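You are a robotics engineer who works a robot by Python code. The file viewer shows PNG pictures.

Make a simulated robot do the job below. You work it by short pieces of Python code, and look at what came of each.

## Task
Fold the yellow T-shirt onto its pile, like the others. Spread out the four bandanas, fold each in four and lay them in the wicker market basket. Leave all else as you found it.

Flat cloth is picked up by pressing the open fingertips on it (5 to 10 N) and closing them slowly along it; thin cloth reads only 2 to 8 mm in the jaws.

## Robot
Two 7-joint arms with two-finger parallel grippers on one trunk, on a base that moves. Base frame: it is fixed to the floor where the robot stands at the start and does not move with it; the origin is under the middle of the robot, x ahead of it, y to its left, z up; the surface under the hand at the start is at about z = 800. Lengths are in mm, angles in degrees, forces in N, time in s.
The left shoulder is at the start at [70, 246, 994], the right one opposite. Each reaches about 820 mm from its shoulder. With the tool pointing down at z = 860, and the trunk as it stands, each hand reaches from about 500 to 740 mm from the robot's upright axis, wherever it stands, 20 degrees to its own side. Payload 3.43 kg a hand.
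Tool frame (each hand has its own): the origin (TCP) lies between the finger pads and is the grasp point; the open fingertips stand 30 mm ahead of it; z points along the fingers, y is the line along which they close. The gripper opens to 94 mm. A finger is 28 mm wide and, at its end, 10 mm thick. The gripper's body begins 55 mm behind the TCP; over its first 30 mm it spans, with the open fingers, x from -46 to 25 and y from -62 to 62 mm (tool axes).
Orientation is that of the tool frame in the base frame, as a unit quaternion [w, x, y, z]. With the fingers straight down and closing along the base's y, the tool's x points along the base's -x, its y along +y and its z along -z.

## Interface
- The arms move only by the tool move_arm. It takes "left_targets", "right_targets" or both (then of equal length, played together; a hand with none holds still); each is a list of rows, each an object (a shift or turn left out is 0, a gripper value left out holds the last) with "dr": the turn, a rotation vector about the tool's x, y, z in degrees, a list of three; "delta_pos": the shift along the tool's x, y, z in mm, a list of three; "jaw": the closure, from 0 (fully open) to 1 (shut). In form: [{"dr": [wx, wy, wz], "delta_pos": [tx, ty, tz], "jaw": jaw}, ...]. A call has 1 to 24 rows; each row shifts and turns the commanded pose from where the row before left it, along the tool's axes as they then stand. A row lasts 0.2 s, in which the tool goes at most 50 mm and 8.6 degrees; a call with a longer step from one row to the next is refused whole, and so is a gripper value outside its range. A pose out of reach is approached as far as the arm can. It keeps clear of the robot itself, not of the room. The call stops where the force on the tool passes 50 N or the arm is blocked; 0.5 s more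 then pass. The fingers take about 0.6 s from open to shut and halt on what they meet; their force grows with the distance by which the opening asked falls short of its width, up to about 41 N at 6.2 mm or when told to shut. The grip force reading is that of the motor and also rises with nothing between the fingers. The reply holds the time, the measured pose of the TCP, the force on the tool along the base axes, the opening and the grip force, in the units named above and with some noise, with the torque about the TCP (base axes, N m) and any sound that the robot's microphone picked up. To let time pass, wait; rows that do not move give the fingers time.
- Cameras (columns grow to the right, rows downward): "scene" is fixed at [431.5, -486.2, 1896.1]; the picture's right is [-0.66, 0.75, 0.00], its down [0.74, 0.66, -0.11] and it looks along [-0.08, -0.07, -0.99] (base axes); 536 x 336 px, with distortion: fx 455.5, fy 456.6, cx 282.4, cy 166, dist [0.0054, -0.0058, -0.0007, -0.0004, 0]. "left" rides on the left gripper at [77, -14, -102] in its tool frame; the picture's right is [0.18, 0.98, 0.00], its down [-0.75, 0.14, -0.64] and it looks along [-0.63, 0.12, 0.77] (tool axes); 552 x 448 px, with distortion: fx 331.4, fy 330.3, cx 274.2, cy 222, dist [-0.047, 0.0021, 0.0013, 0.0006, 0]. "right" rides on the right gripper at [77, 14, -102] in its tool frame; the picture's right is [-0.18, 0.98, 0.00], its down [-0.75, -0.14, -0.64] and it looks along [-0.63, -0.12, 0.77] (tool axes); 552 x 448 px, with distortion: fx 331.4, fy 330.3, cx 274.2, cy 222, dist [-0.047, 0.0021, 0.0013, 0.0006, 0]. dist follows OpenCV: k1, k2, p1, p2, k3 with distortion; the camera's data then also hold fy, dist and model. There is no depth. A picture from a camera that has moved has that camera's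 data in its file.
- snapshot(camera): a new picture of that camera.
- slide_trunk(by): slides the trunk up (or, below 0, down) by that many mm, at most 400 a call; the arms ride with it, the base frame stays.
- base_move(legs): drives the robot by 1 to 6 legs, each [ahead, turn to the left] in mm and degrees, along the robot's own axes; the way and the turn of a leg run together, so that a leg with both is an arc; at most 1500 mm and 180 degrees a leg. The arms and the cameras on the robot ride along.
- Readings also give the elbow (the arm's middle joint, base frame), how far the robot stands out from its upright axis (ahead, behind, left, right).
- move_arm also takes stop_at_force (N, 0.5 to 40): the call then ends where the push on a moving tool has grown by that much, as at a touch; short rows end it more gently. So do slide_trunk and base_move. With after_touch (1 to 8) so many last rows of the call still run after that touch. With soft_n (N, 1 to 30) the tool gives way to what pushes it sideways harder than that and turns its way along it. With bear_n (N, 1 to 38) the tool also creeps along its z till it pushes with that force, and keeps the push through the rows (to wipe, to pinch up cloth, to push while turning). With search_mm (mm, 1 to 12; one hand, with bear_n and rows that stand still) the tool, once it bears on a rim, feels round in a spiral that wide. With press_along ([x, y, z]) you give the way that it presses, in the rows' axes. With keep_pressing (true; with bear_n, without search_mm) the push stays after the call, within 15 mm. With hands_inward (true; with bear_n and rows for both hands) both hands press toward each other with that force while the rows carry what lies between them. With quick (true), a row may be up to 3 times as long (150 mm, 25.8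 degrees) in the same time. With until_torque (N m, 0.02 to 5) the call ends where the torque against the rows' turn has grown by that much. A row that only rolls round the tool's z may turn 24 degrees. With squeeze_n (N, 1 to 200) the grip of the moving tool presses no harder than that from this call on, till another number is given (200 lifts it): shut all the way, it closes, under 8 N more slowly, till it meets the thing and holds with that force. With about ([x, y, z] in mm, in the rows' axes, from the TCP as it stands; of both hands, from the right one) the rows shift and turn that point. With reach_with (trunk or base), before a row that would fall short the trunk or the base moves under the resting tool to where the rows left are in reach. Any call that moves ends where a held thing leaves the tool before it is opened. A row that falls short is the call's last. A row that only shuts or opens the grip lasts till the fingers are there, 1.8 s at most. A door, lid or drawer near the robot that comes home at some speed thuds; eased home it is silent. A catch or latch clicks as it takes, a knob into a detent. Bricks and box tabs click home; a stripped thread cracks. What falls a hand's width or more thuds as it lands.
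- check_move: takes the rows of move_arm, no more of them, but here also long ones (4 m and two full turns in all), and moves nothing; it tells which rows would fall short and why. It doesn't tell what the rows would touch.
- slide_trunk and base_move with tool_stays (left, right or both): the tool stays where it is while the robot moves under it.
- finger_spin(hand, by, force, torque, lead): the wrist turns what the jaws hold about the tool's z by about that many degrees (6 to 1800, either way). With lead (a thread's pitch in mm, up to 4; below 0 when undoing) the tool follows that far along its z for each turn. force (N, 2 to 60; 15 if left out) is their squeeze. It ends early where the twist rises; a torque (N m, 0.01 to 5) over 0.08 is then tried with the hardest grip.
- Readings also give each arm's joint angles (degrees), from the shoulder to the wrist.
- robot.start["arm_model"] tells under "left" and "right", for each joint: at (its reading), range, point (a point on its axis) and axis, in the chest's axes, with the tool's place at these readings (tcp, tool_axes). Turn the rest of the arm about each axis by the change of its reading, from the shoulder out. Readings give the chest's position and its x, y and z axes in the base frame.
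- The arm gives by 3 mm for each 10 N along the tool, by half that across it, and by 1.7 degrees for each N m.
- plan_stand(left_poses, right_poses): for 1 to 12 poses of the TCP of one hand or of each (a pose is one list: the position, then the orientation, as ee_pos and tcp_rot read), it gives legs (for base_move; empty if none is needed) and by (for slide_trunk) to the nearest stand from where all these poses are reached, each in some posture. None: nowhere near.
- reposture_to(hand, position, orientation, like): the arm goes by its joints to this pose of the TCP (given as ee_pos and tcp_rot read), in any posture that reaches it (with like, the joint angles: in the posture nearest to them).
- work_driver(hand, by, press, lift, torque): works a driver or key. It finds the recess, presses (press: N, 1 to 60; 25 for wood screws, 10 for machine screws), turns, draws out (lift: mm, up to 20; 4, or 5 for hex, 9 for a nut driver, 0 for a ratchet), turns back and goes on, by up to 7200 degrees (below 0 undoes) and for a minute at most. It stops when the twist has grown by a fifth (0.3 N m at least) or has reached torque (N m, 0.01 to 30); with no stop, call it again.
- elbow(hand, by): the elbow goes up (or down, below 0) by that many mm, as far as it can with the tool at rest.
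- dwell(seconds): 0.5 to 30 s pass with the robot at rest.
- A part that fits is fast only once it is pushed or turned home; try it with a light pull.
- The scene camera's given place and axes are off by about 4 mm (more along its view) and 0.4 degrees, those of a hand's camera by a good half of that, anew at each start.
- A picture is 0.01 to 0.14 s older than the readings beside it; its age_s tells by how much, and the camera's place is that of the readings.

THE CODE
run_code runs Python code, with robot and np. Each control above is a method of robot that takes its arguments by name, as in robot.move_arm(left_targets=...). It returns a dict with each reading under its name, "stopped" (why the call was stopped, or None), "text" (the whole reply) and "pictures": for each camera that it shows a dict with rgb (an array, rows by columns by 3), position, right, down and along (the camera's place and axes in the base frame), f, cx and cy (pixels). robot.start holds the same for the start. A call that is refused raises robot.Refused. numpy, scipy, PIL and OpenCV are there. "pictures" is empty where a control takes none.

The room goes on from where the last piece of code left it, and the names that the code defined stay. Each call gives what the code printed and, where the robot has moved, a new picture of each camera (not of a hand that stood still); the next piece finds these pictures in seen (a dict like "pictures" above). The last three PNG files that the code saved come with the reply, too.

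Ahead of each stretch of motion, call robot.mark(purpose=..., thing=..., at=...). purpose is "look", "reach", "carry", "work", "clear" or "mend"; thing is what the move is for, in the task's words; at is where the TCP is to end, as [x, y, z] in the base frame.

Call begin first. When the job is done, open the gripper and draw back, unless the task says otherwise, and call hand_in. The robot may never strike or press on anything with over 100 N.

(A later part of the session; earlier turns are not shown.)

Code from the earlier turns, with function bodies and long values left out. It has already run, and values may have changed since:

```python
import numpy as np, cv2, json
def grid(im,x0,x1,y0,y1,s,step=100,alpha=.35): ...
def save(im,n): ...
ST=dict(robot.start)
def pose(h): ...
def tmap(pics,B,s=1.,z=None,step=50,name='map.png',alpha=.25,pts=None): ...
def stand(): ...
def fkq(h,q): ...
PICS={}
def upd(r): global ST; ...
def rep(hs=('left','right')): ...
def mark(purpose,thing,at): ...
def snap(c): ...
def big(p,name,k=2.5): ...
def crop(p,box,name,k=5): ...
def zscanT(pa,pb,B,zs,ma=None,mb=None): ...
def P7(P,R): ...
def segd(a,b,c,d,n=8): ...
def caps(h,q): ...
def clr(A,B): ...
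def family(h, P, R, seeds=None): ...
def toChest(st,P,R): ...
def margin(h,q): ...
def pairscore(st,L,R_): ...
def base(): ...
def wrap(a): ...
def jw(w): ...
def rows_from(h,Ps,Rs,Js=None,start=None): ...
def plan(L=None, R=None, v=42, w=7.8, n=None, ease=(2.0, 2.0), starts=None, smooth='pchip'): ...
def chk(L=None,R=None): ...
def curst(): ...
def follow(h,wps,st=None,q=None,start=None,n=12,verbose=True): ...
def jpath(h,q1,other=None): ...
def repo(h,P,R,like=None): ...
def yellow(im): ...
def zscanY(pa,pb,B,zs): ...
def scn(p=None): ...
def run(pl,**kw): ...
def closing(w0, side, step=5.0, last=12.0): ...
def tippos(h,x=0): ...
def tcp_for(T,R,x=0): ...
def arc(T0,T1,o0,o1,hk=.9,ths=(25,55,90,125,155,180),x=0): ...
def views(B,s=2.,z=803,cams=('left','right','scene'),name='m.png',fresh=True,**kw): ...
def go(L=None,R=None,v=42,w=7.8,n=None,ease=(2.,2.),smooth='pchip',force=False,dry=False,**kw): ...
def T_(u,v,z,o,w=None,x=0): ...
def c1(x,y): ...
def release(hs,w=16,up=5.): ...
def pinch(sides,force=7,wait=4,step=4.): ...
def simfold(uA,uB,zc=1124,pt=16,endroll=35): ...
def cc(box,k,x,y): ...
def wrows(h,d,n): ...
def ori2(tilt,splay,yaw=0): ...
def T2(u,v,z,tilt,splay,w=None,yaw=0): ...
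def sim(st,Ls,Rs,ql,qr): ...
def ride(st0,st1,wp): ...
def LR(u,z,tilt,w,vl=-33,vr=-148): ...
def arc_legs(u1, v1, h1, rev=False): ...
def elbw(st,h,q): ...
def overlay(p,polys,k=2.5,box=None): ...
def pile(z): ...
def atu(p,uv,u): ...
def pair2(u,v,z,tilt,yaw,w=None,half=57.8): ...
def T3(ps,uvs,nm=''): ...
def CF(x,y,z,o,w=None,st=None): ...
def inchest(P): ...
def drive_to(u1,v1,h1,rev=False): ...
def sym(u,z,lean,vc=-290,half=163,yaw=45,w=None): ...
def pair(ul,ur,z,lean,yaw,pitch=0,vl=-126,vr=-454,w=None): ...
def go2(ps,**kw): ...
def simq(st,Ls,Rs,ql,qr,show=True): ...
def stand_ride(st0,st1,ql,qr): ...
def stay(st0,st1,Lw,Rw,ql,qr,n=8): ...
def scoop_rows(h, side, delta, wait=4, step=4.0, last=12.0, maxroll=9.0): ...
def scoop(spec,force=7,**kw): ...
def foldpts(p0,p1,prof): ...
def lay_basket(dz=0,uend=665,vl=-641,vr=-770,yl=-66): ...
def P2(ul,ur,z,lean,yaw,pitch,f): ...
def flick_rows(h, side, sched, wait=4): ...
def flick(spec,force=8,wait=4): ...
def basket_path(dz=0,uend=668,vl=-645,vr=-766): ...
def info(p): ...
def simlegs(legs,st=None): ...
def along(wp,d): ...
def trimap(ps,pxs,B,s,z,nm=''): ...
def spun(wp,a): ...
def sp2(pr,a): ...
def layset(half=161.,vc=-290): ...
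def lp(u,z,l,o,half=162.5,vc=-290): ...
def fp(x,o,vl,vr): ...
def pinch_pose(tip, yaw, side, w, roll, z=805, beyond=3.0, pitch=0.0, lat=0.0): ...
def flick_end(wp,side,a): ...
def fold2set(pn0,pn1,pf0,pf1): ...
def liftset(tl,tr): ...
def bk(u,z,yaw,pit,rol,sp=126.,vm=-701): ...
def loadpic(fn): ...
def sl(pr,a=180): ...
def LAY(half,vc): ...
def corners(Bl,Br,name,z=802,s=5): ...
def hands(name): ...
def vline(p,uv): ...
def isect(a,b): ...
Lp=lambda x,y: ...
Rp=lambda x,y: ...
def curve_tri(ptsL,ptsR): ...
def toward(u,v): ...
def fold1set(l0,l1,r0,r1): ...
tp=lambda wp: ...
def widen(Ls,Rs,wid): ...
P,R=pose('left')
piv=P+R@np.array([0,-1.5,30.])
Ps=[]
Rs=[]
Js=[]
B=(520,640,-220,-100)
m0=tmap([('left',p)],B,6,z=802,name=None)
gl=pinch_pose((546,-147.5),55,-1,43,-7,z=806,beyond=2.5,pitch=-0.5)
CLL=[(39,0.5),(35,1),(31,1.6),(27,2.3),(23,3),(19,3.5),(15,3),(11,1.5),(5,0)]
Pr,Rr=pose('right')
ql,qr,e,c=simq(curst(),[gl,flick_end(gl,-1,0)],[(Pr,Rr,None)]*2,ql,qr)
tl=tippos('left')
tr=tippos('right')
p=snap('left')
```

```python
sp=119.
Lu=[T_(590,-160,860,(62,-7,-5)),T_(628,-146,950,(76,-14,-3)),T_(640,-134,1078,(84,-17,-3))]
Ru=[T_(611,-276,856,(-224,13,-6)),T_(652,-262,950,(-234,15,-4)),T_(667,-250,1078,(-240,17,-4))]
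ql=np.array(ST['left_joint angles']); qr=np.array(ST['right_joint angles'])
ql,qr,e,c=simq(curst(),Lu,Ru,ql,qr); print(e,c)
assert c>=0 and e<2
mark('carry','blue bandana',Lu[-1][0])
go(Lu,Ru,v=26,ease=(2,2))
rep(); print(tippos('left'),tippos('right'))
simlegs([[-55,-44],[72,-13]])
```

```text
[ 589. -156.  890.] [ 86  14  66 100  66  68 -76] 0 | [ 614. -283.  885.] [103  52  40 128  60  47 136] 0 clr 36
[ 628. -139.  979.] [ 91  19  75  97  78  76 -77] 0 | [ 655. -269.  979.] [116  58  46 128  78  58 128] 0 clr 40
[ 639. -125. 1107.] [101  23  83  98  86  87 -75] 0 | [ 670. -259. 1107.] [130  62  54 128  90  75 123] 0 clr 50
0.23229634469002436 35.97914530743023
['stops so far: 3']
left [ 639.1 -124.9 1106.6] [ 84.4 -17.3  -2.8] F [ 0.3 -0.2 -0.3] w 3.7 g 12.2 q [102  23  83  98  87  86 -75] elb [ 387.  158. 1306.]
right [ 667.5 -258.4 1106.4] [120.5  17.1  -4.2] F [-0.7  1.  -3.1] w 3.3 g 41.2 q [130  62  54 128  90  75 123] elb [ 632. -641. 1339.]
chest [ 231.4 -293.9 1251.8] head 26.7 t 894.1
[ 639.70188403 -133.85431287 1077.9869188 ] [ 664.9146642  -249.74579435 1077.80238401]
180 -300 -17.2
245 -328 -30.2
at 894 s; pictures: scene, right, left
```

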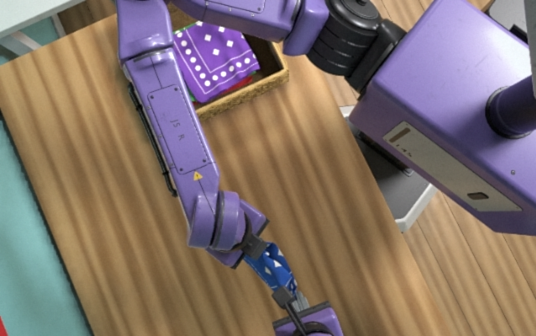

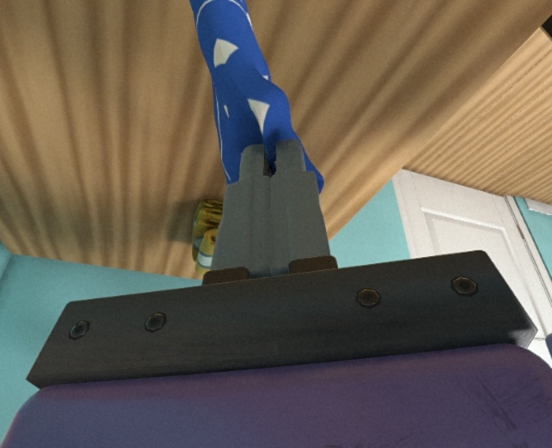

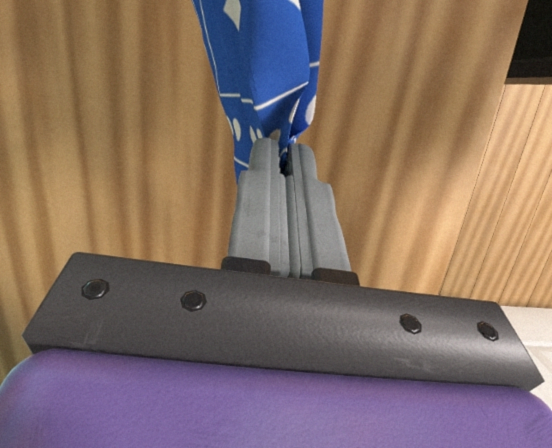

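```python
B=(440,780,-860,-550)
save(grid(tmap([('scene',scn())],B,3,z=830,name=None),*B,3,20,.2),'d16.png')
legs=[[-57,-46],[67,-13.5]]; simlegs(legs)
mark('carry','blue bandana',[720,-640,1030])
upd(robot.base_move(legs=legs)); print(base()); rep()
ps=[bk(690,1070,74,16,-8,sp=sp),bk(720,1000,72,16,-8,sp=sp)]
ql=np.array(ST['left_joint angles']); qr=np.array(ST['right_joint angles'])
ql,qr,e,c=simq(curst(),[a for a,b in ps],[b for a,b in ps],ql,qr); print(e,c)
assert c>=0 and e<2 and ST['left_grip_width']>2.5
go2(ps,v=26)
rep(); print(tippos('left'),tippos('right'))
```

```text
178 -299 -19.2
238 -328 -32.7
(np.float64(231.19499228016267), np.float64(-326.14330522728125), np.float64(-33.5))
left [ 585.3 -595.7 1106.5] [ 24.4 -17.2  -2.8] F [ 0.5 -0.3 -0.3] w 3.7 g 12.3 q [102  23  83  98  87  86 -75] elb [ 704. -237. 1306.]
right [ 483.5 -686.8 1106.4] [60.1 17.  -4.1] F [-0.1  1.4 -2.4] w 3.3 g 40.9 q [130  62  54 128  90  75 124] elb [ 134. -847. 1339.]
chest [ 234.9 -326.3 1251.8] head -33.3 t 899.1
[ 688. -632. 1099.] [103  22  79  90  72  80 -27] 0 | [ 688. -770. 1099.] [107  20  61  56 106  94  40] 0 clr 51
[ 719. -632. 1029.] [ 95  22  77  84  71  73 -31] 0 | [ 719. -770. 1029.] [ 96  10  61  38 106  94  32] 0 clr 52
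0.2564888323722734 50.94356609391164
['stops so far: 3']
left [ 718.7 -633.5 1027.9] [ 72.2 -16.1  -8. ] F [ 0.1 -0.2 -0.5] w 3.7 g 12.3 q [ 95  22  76  84  72  72 -31] elb [ 706. -246. 1271.]
right [ 718.8 -770.1 1028.2] [107.8  16.4  -7.9] F [-0.6  0.7 -2.2] w 3.3 g 40.2 q [ 95  10  62  38 106  94  32] elb [ 389. -748. 1265.]
chest [ 235.1 -326.9 1251.8] head -33.3 t 902.7
[ 720.15753465 -642.64448851  999.35609494] [ 720.16810777 -760.90693188  999.69032603]
at 903 s; pictures: scene, right, left, d16.png
```

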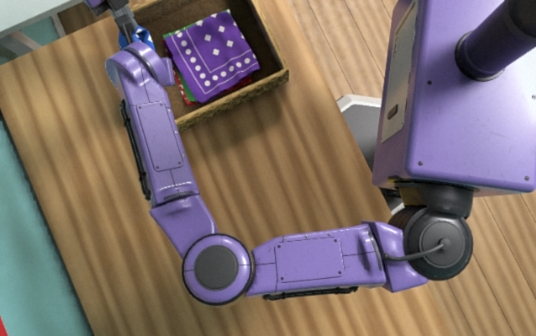

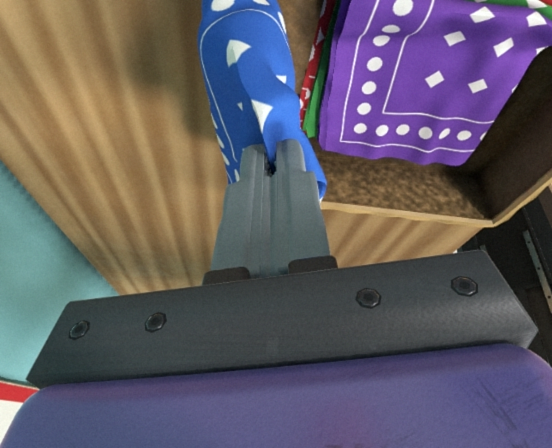

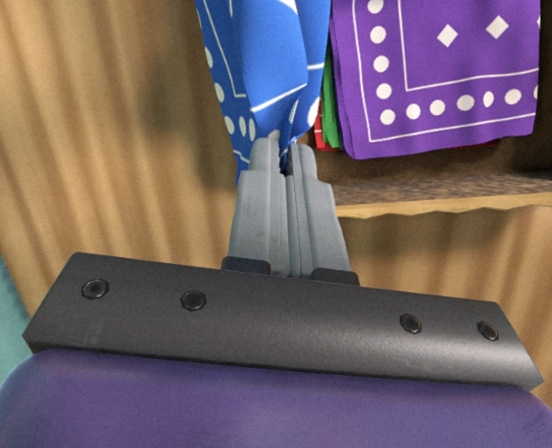

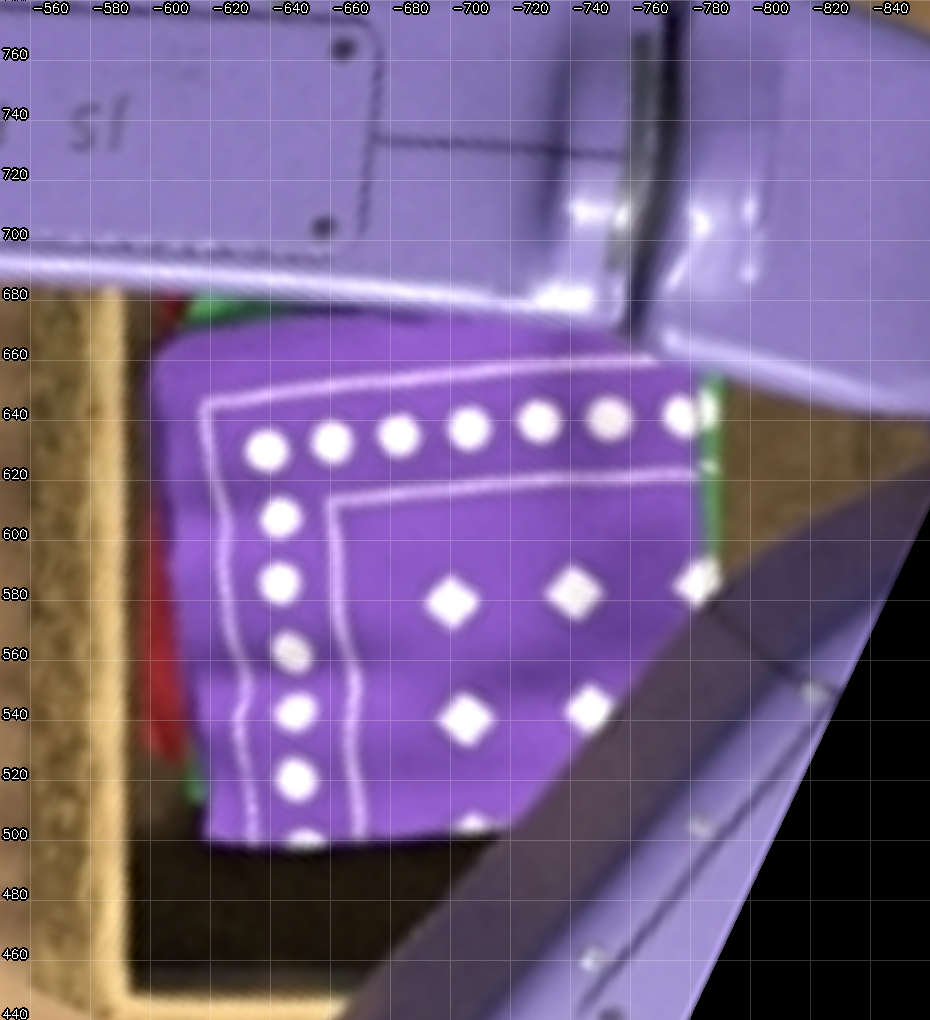

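```python
ps=[bk(720,973,70,16,-7,sp=sp),bk(685,968,66,14,-6,sp=sp),bk(612,919,56,9,-5,sp=sp),bk(553,861,48,5,-6,sp=sp),bk(543,849,46,4,-7,sp=sp)]
ql=np.array(ST['left_joint angles']); qr=np.array(ST['right_joint angles'])
ql,qr,e,c=simq(curst(),[a for a,b in ps],[b for a,b in ps],ql,qr); print(e,c)
assert c>=0 and e<2
mark('carry','blue bandana',ps[-1][0][0])
go2(ps,v=20,ease=(2,2))
rep(); print(tippos('left'),tippos('right'))
views((460,760,-840,-570),2.,z=838,name='d17.png')
```

```text
[ 719. -633. 1002.] [ 92  21  76  82  72  70 -34] 0 | [ 719. -769. 1002.] [ 92   6  61  32 105  95  27] 0 clr 51
[ 685. -634.  997.] [ 93  19  75  85  72  72 -34] 0 | [ 685. -768.  997.] [ 97  16  60  52 103  88  34] 0 clr 43
[ 612. -636.  949.] [ 90  11  71  87  69  72 -34] 0 | [ 612. -766.  949.] [99 30 56 78 96 74 39] 0 clr 26
[ 552. -637.  891.] [ 86   3  66  86  63  70 -31] 0 | [ 552. -765.  891.] [97 38 51 91 88 62 42] 0 clr 23
[ 542. -637.  879.] [ 85   1  64  85  61  69 -30] 0 | [ 542. -765.  879.] [97 40 50 93 87 59 42] 0 clr 26
0.2382713442312968 23.169472142898726
['stops so far: 3']
left [ 541.5 -635.7  879.1] [46.  -3.8 -6.8] F [0.7 0.2 0.4] w 3.7 g 12.7 q [ 86   1  64  86  62  69 -30] elb [ 657. -336. 1216.]
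right [ 542.3 -765.8  877.8] [134.1   3.9  -6.8] F [ 0.1  1.1 -0.5] w 3.3 g 40.9 q [96 40 51 93 86 59 42] elb [ 264. -842. 1259.]
chest [ 235.  -326.9 1251.8] head -33.3 t 906.6
[ 542.71063872 -639.62415246  849.38018555] [ 543.50958775 -761.90440763  848.07954689]
at 907 s; pictures: scene, right, left, d17.png
```

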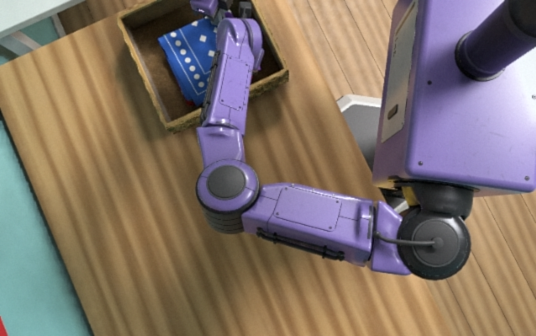

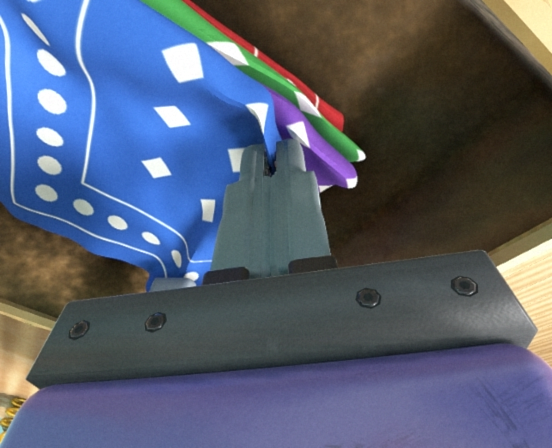

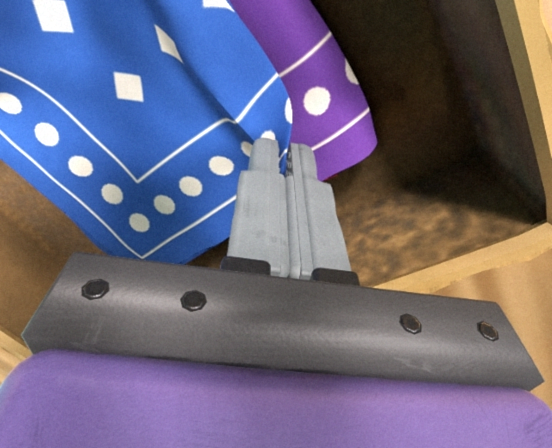

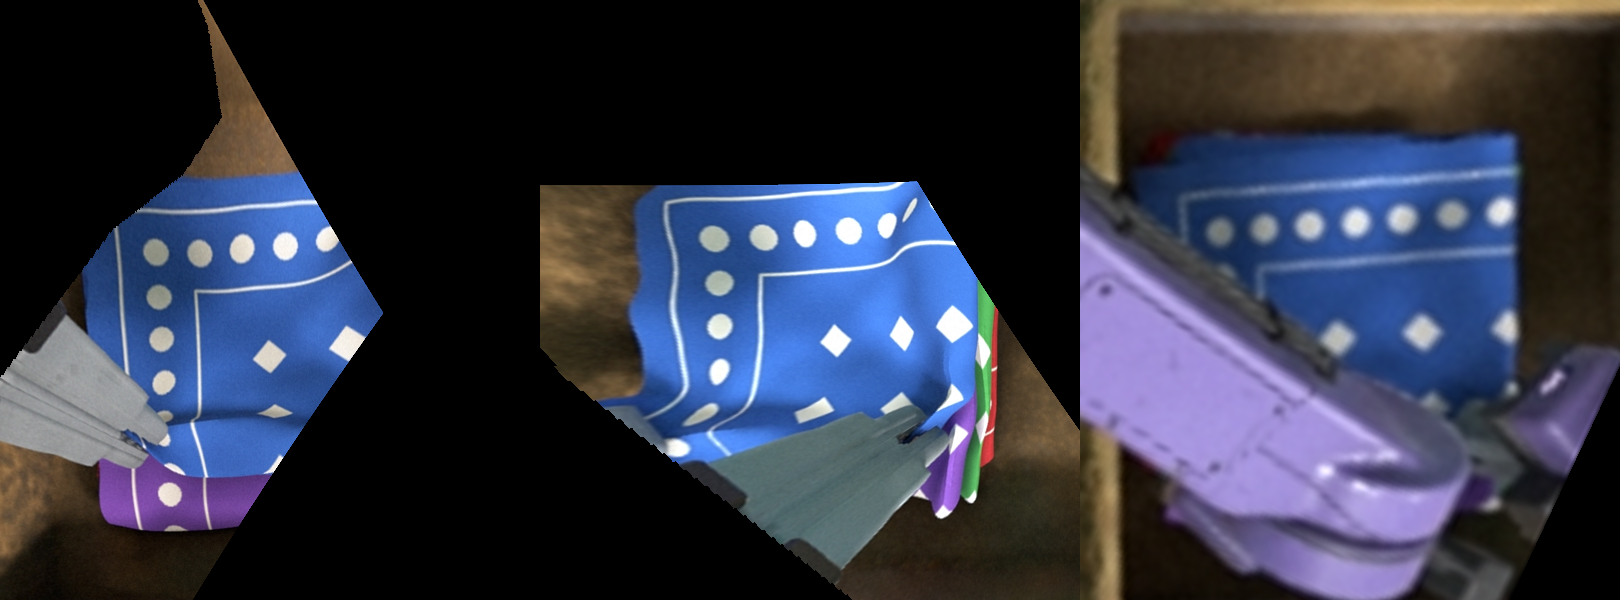

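```python
go([T_(527,-640,841,(45,-2,-7))],[T_(531,-761.5,841,(-225,2,-7))],v=9,ease=(1,1))
rep(); print(tippos('left'),tippos('right'))
mark('clear','blue bandana',[498,-613,995])
release(['left','right'],w=26,up=4)
ps=[bk(509,857,45,2,-8,sp=158),bk(502,910,45,2,-8,sp=170),bk(498,965,45,2,-8,sp=175)]
go2(ps,v=20,ease=(1,2))
rep()
views((460,760,-840,-570),2.,z=838,name='d18.png')
```

```text
['stops so far: 3']
left [ 525.  -637.3  871.5] [44.6 -2.3 -6.9] F [0.6 0.1 0.5] w 3.7 g 12.3 q [ 85  -2  63  84  61  70 -29] elb [ 646. -348. 1213.]
right [ 528.6 -764.6  871.5] [134.9   1.8  -7.1] F [ 0.2  1.  -0.6] w 3.3 g 40.9 q [97 42 49 97 82 56 46] elb [ 252. -846. 1259.]
chest [ 235.1 -326.8 1251.8] head -33.3 t 908.0
[ 526.74300214 -640.70648635  841.74212479] [ 530.55287598 -761.35416175  841.7450498 ]
['stops so far: 3']
['stops so far: 3']
left [ 494.9 -609.6  995.1] [45.  -1.8 -8.3] F [-0.   0.5 -0.1] w 25.9 g 0.1 q [ 99   4  72 103  63  81 -24] elb [ 663. -327. 1290.]
right [ 496.2 -791.8  995. ] [134.9   2.   -8.1] F [ 0.2  1.2 -2.7] w 26.3 g 0.1 q [116  56  48 109  84  72  35] elb [ 174. -855. 1313.]
chest [ 234.9 -327.  1251.8] head -33.3 t 911.1
at 911 s; pictures: scene, right, left, d18.png
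```

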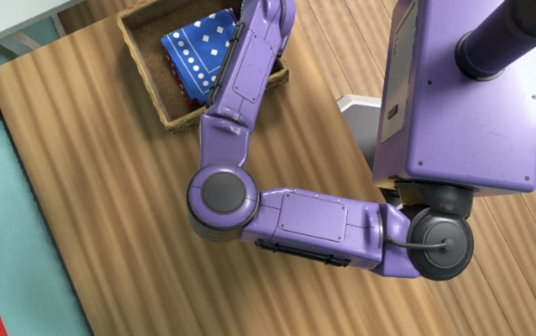

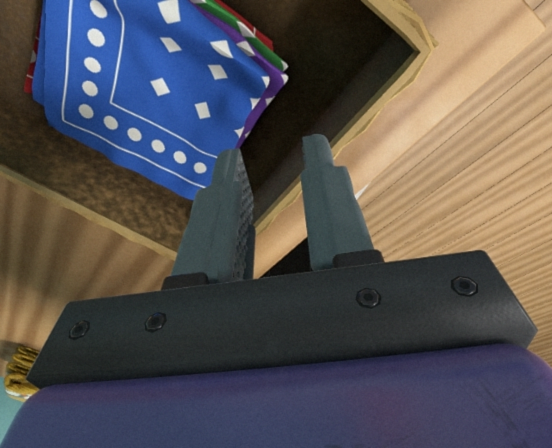

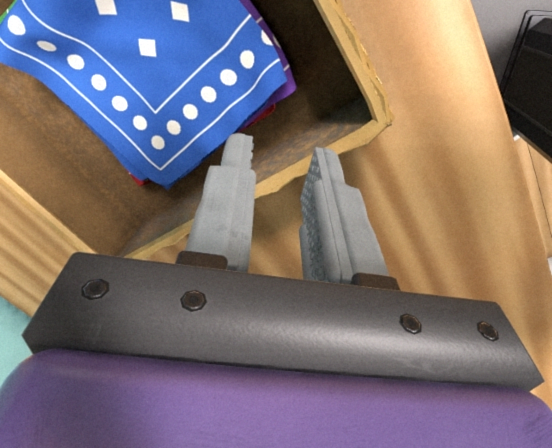

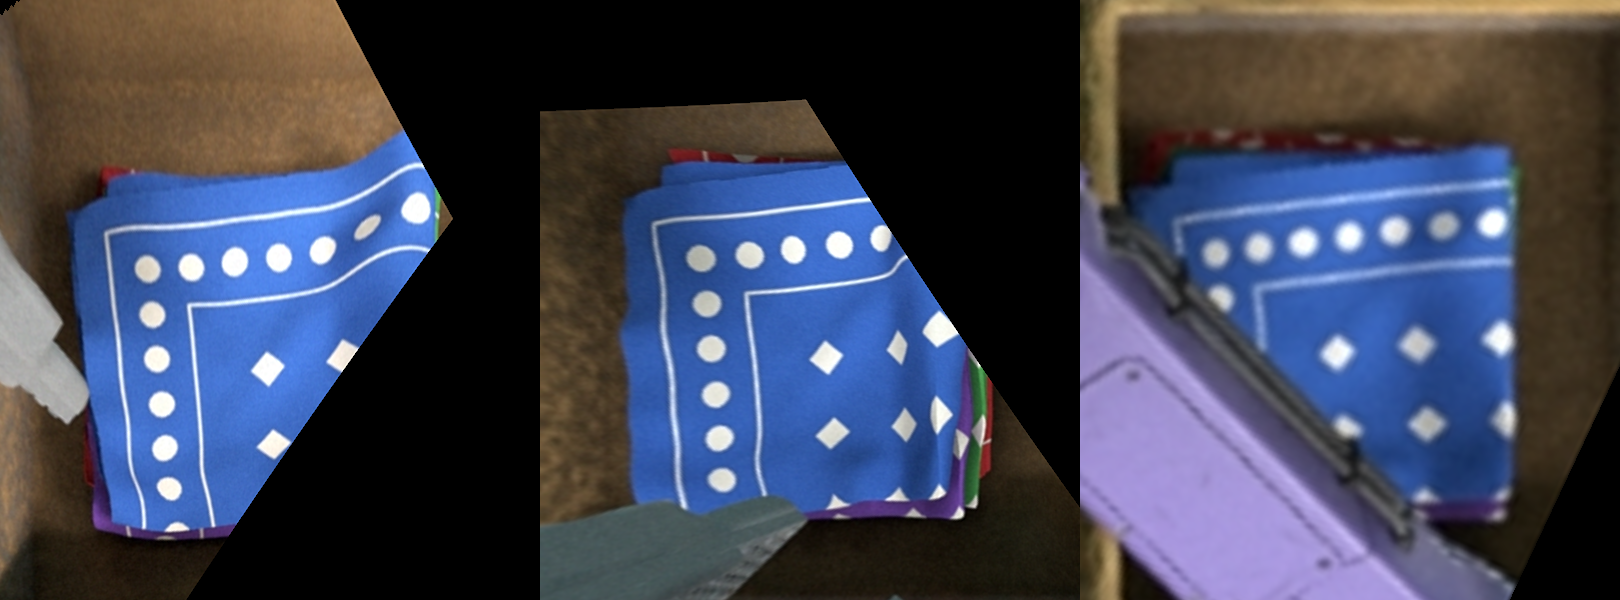

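```python
p=snap('left'); crop(p,(60,0,330,220),'d19.png',k=5)
p=snap('right'); crop(p,(10,0,320,230),'d20.png',k=4)
B=(480,720,-810,-580)
a=tmap([('left',PICS['left'])],B,3.5,z=835,name=None); b=tmap([('right',PICS['right'])],B,3.5,z=835,name=None)
save(np.hstack([grid(x,*B,3.5,20,.2) for x in (a,b)]),'d21.png')
```

```text
at 911 s; pictures: d19.png, d20.png, d21.png
```

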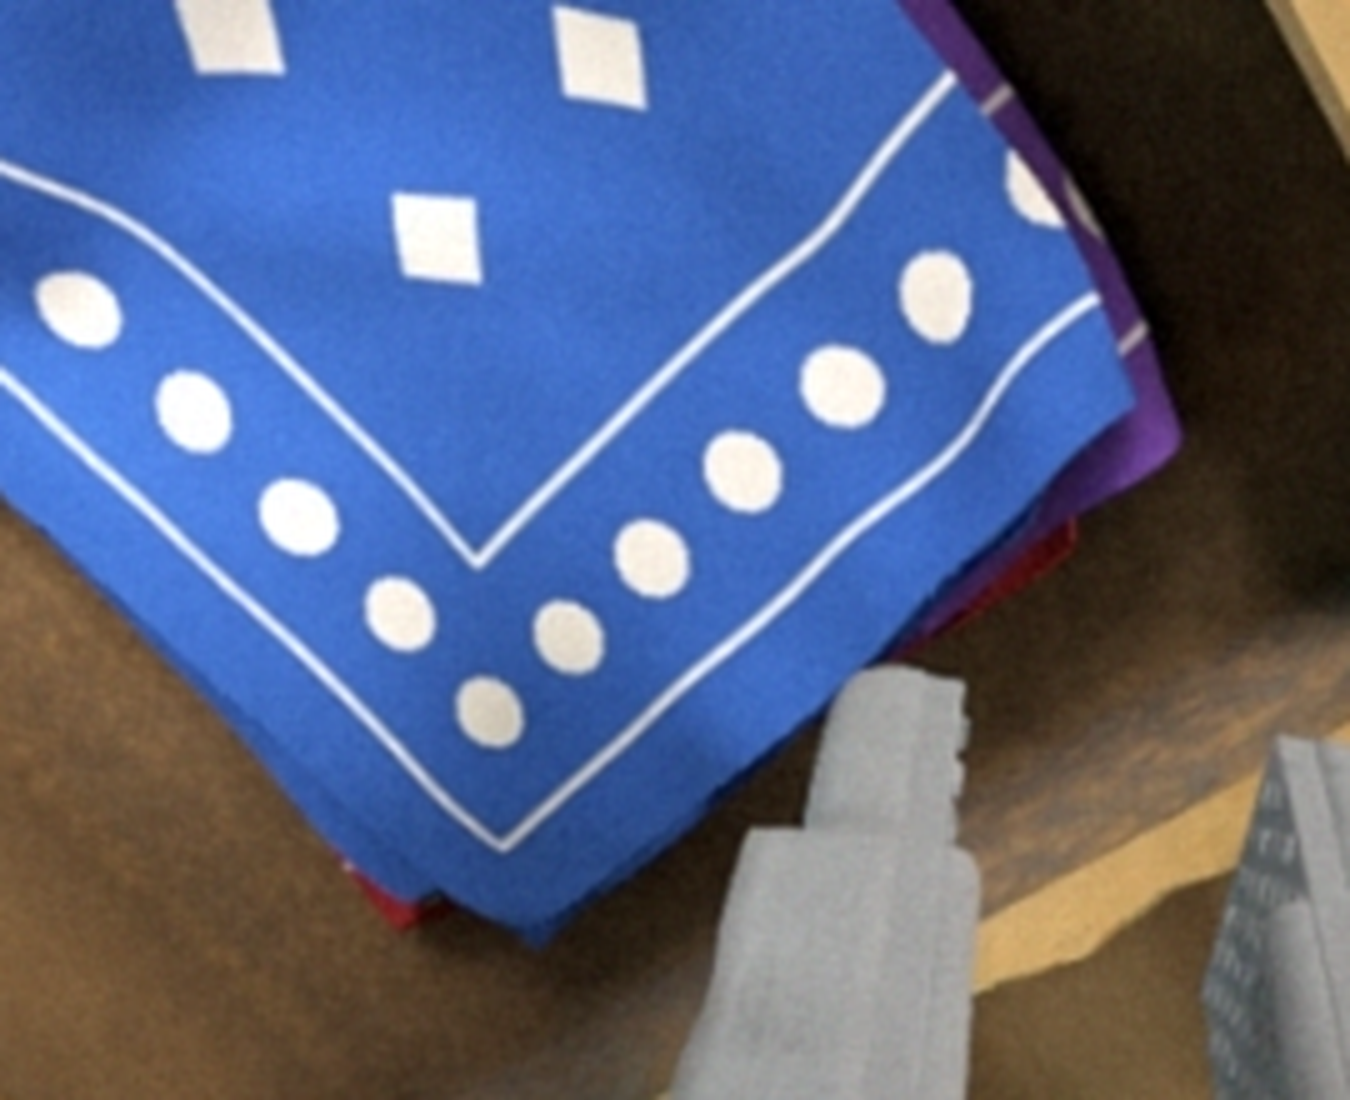

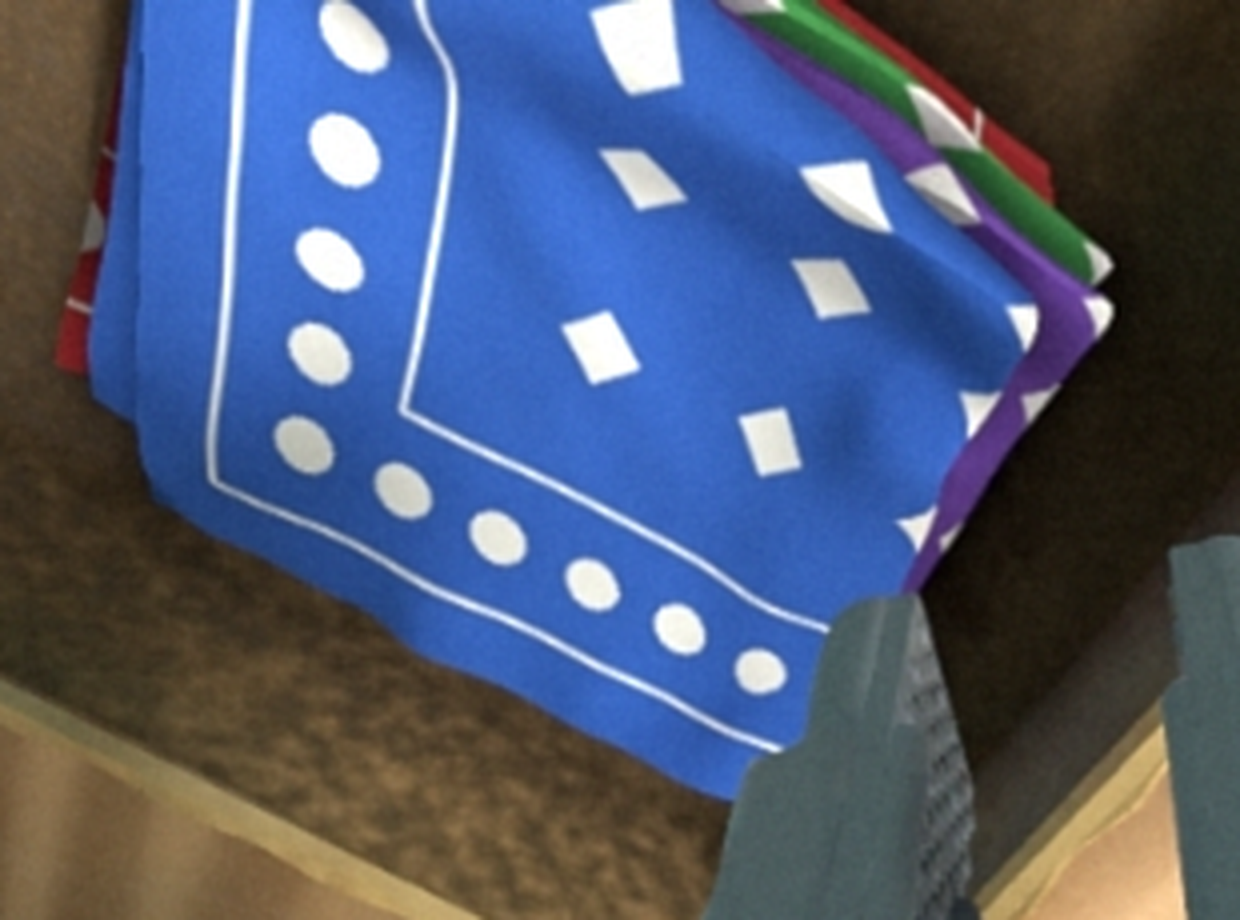

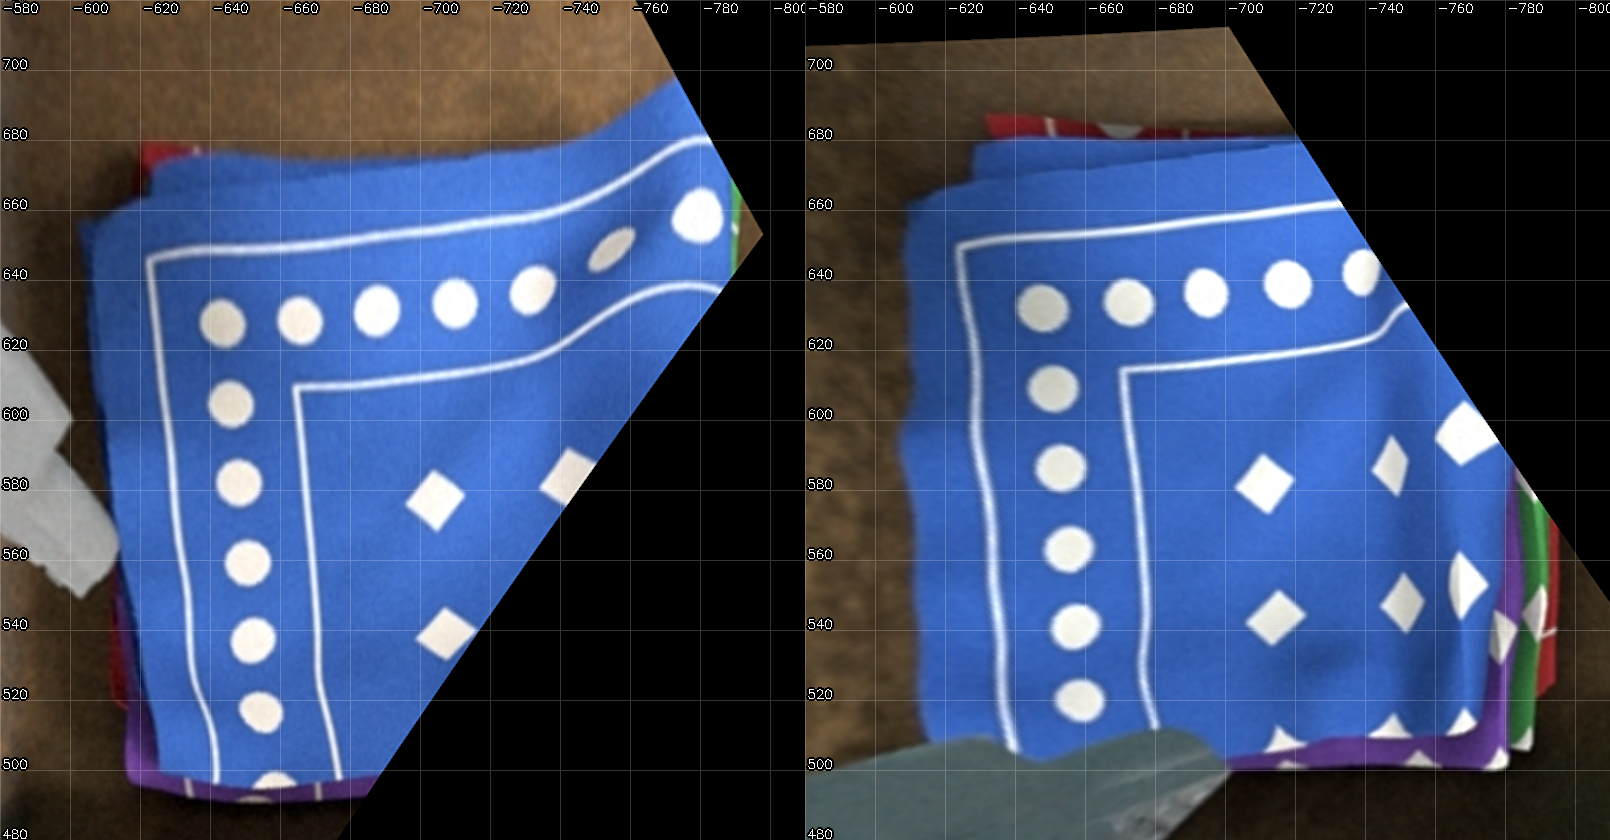

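```python
mark('clear','wicker market basket',[330,-520,1020])
go([T_(470,-600,990,(45,-2,-6),90)],[T_(470,-790,990,(-225,2,-6),90)],v=16,ease=(1,1))
upd(robot.base_move(legs=[[-170,0]])); print(base()); rep()
p=snap('scene'); crop(p,(0,0,536,336),'d22.png',k=2)
B=(420,800,-880,-530)
save(grid(tmap([('scene',scn(p))],B,2.5,z=835,name=None),*B,2.5,50,.2),'d23.png')
s0=robot.start['pictures']['scene']; crop(s0,(0,0,536,336),'d24.png',k=2)
```

```text
['stops so far: 3']
(np.float64(92.51260172888813), np.float64(-232.44061289144832), np.float64(-33.199999999999996))
left [ 326.3 -503.5 1019.3] [45.2 -2.1 -5.8] F [ 0.6 -0.1 -0.3] w 89.5 g 0.0 q [101   3  75 106  66  85 -23] elb [ 519. -232. 1301.]
right [ 326.2 -700.2 1019.6] [134.8   2.   -6. ] F [ 0.5  1.3 -0.8] w 90.3 g 0.0 q [123  61  45 115  81  78  34] elb [ 1.00e+00 -7.59e+02  1.32e+03]
chest [  93.  -233.5 1251.8] head -33.3 t 914.6
at 915 s; pictures: scene, right, left, d22.png, d23.png, d24.png
```

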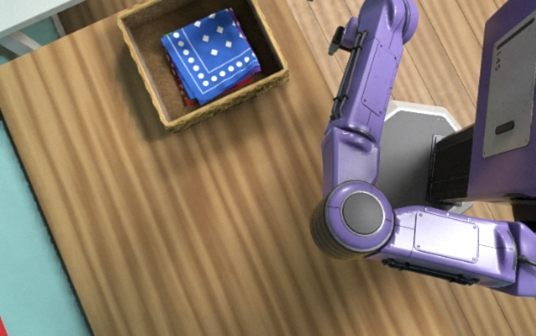

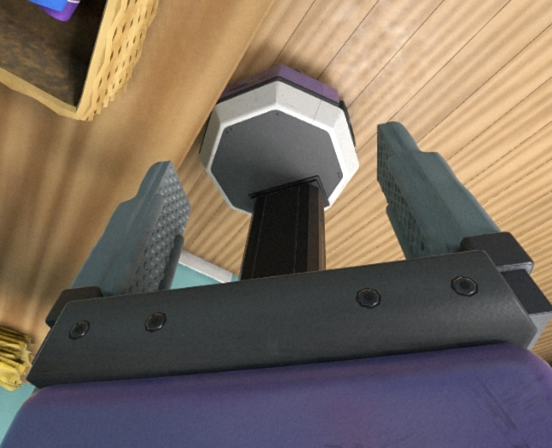

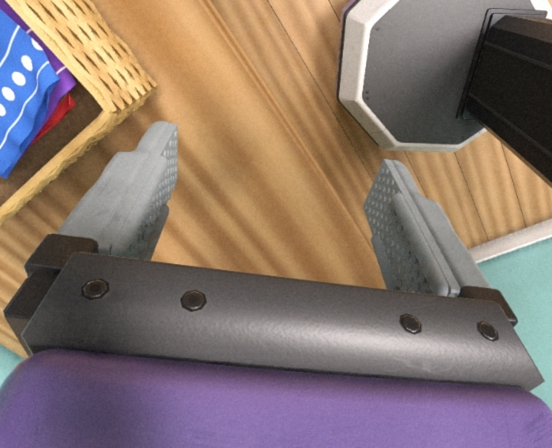

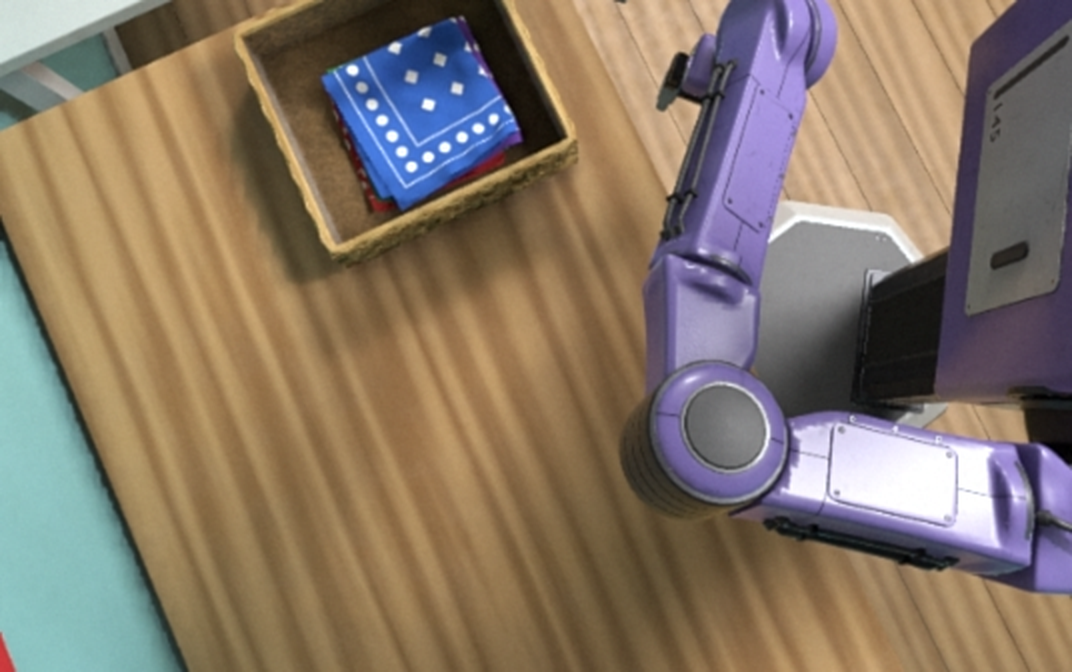

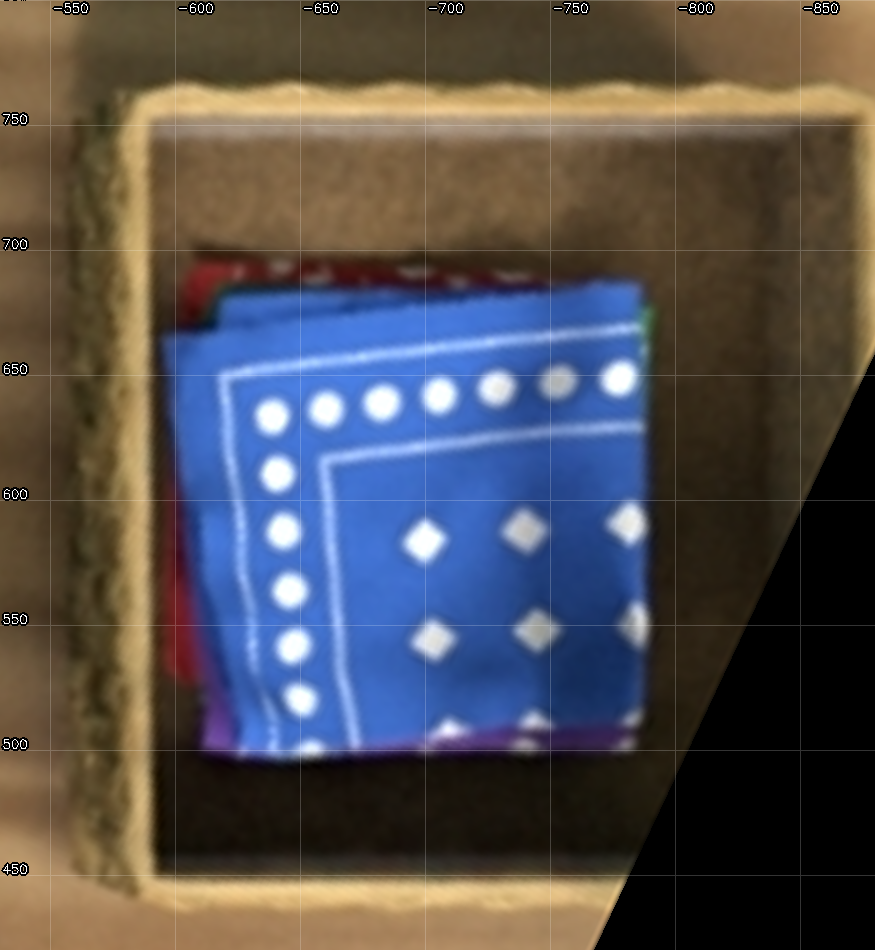

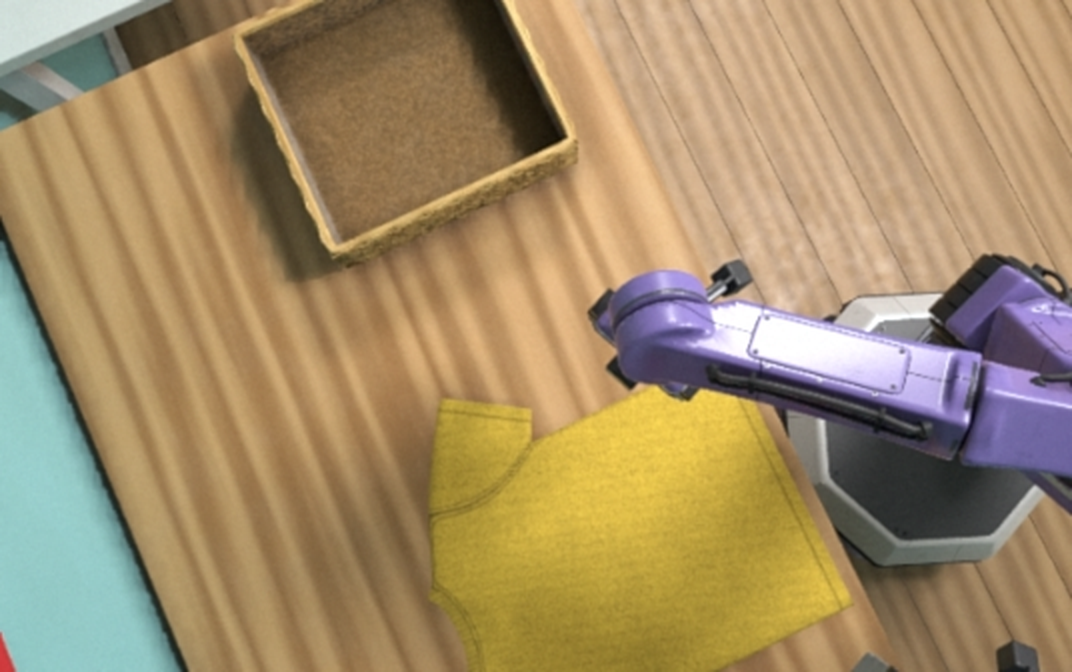

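Request:
hand_in()

```text
Handed in.
```

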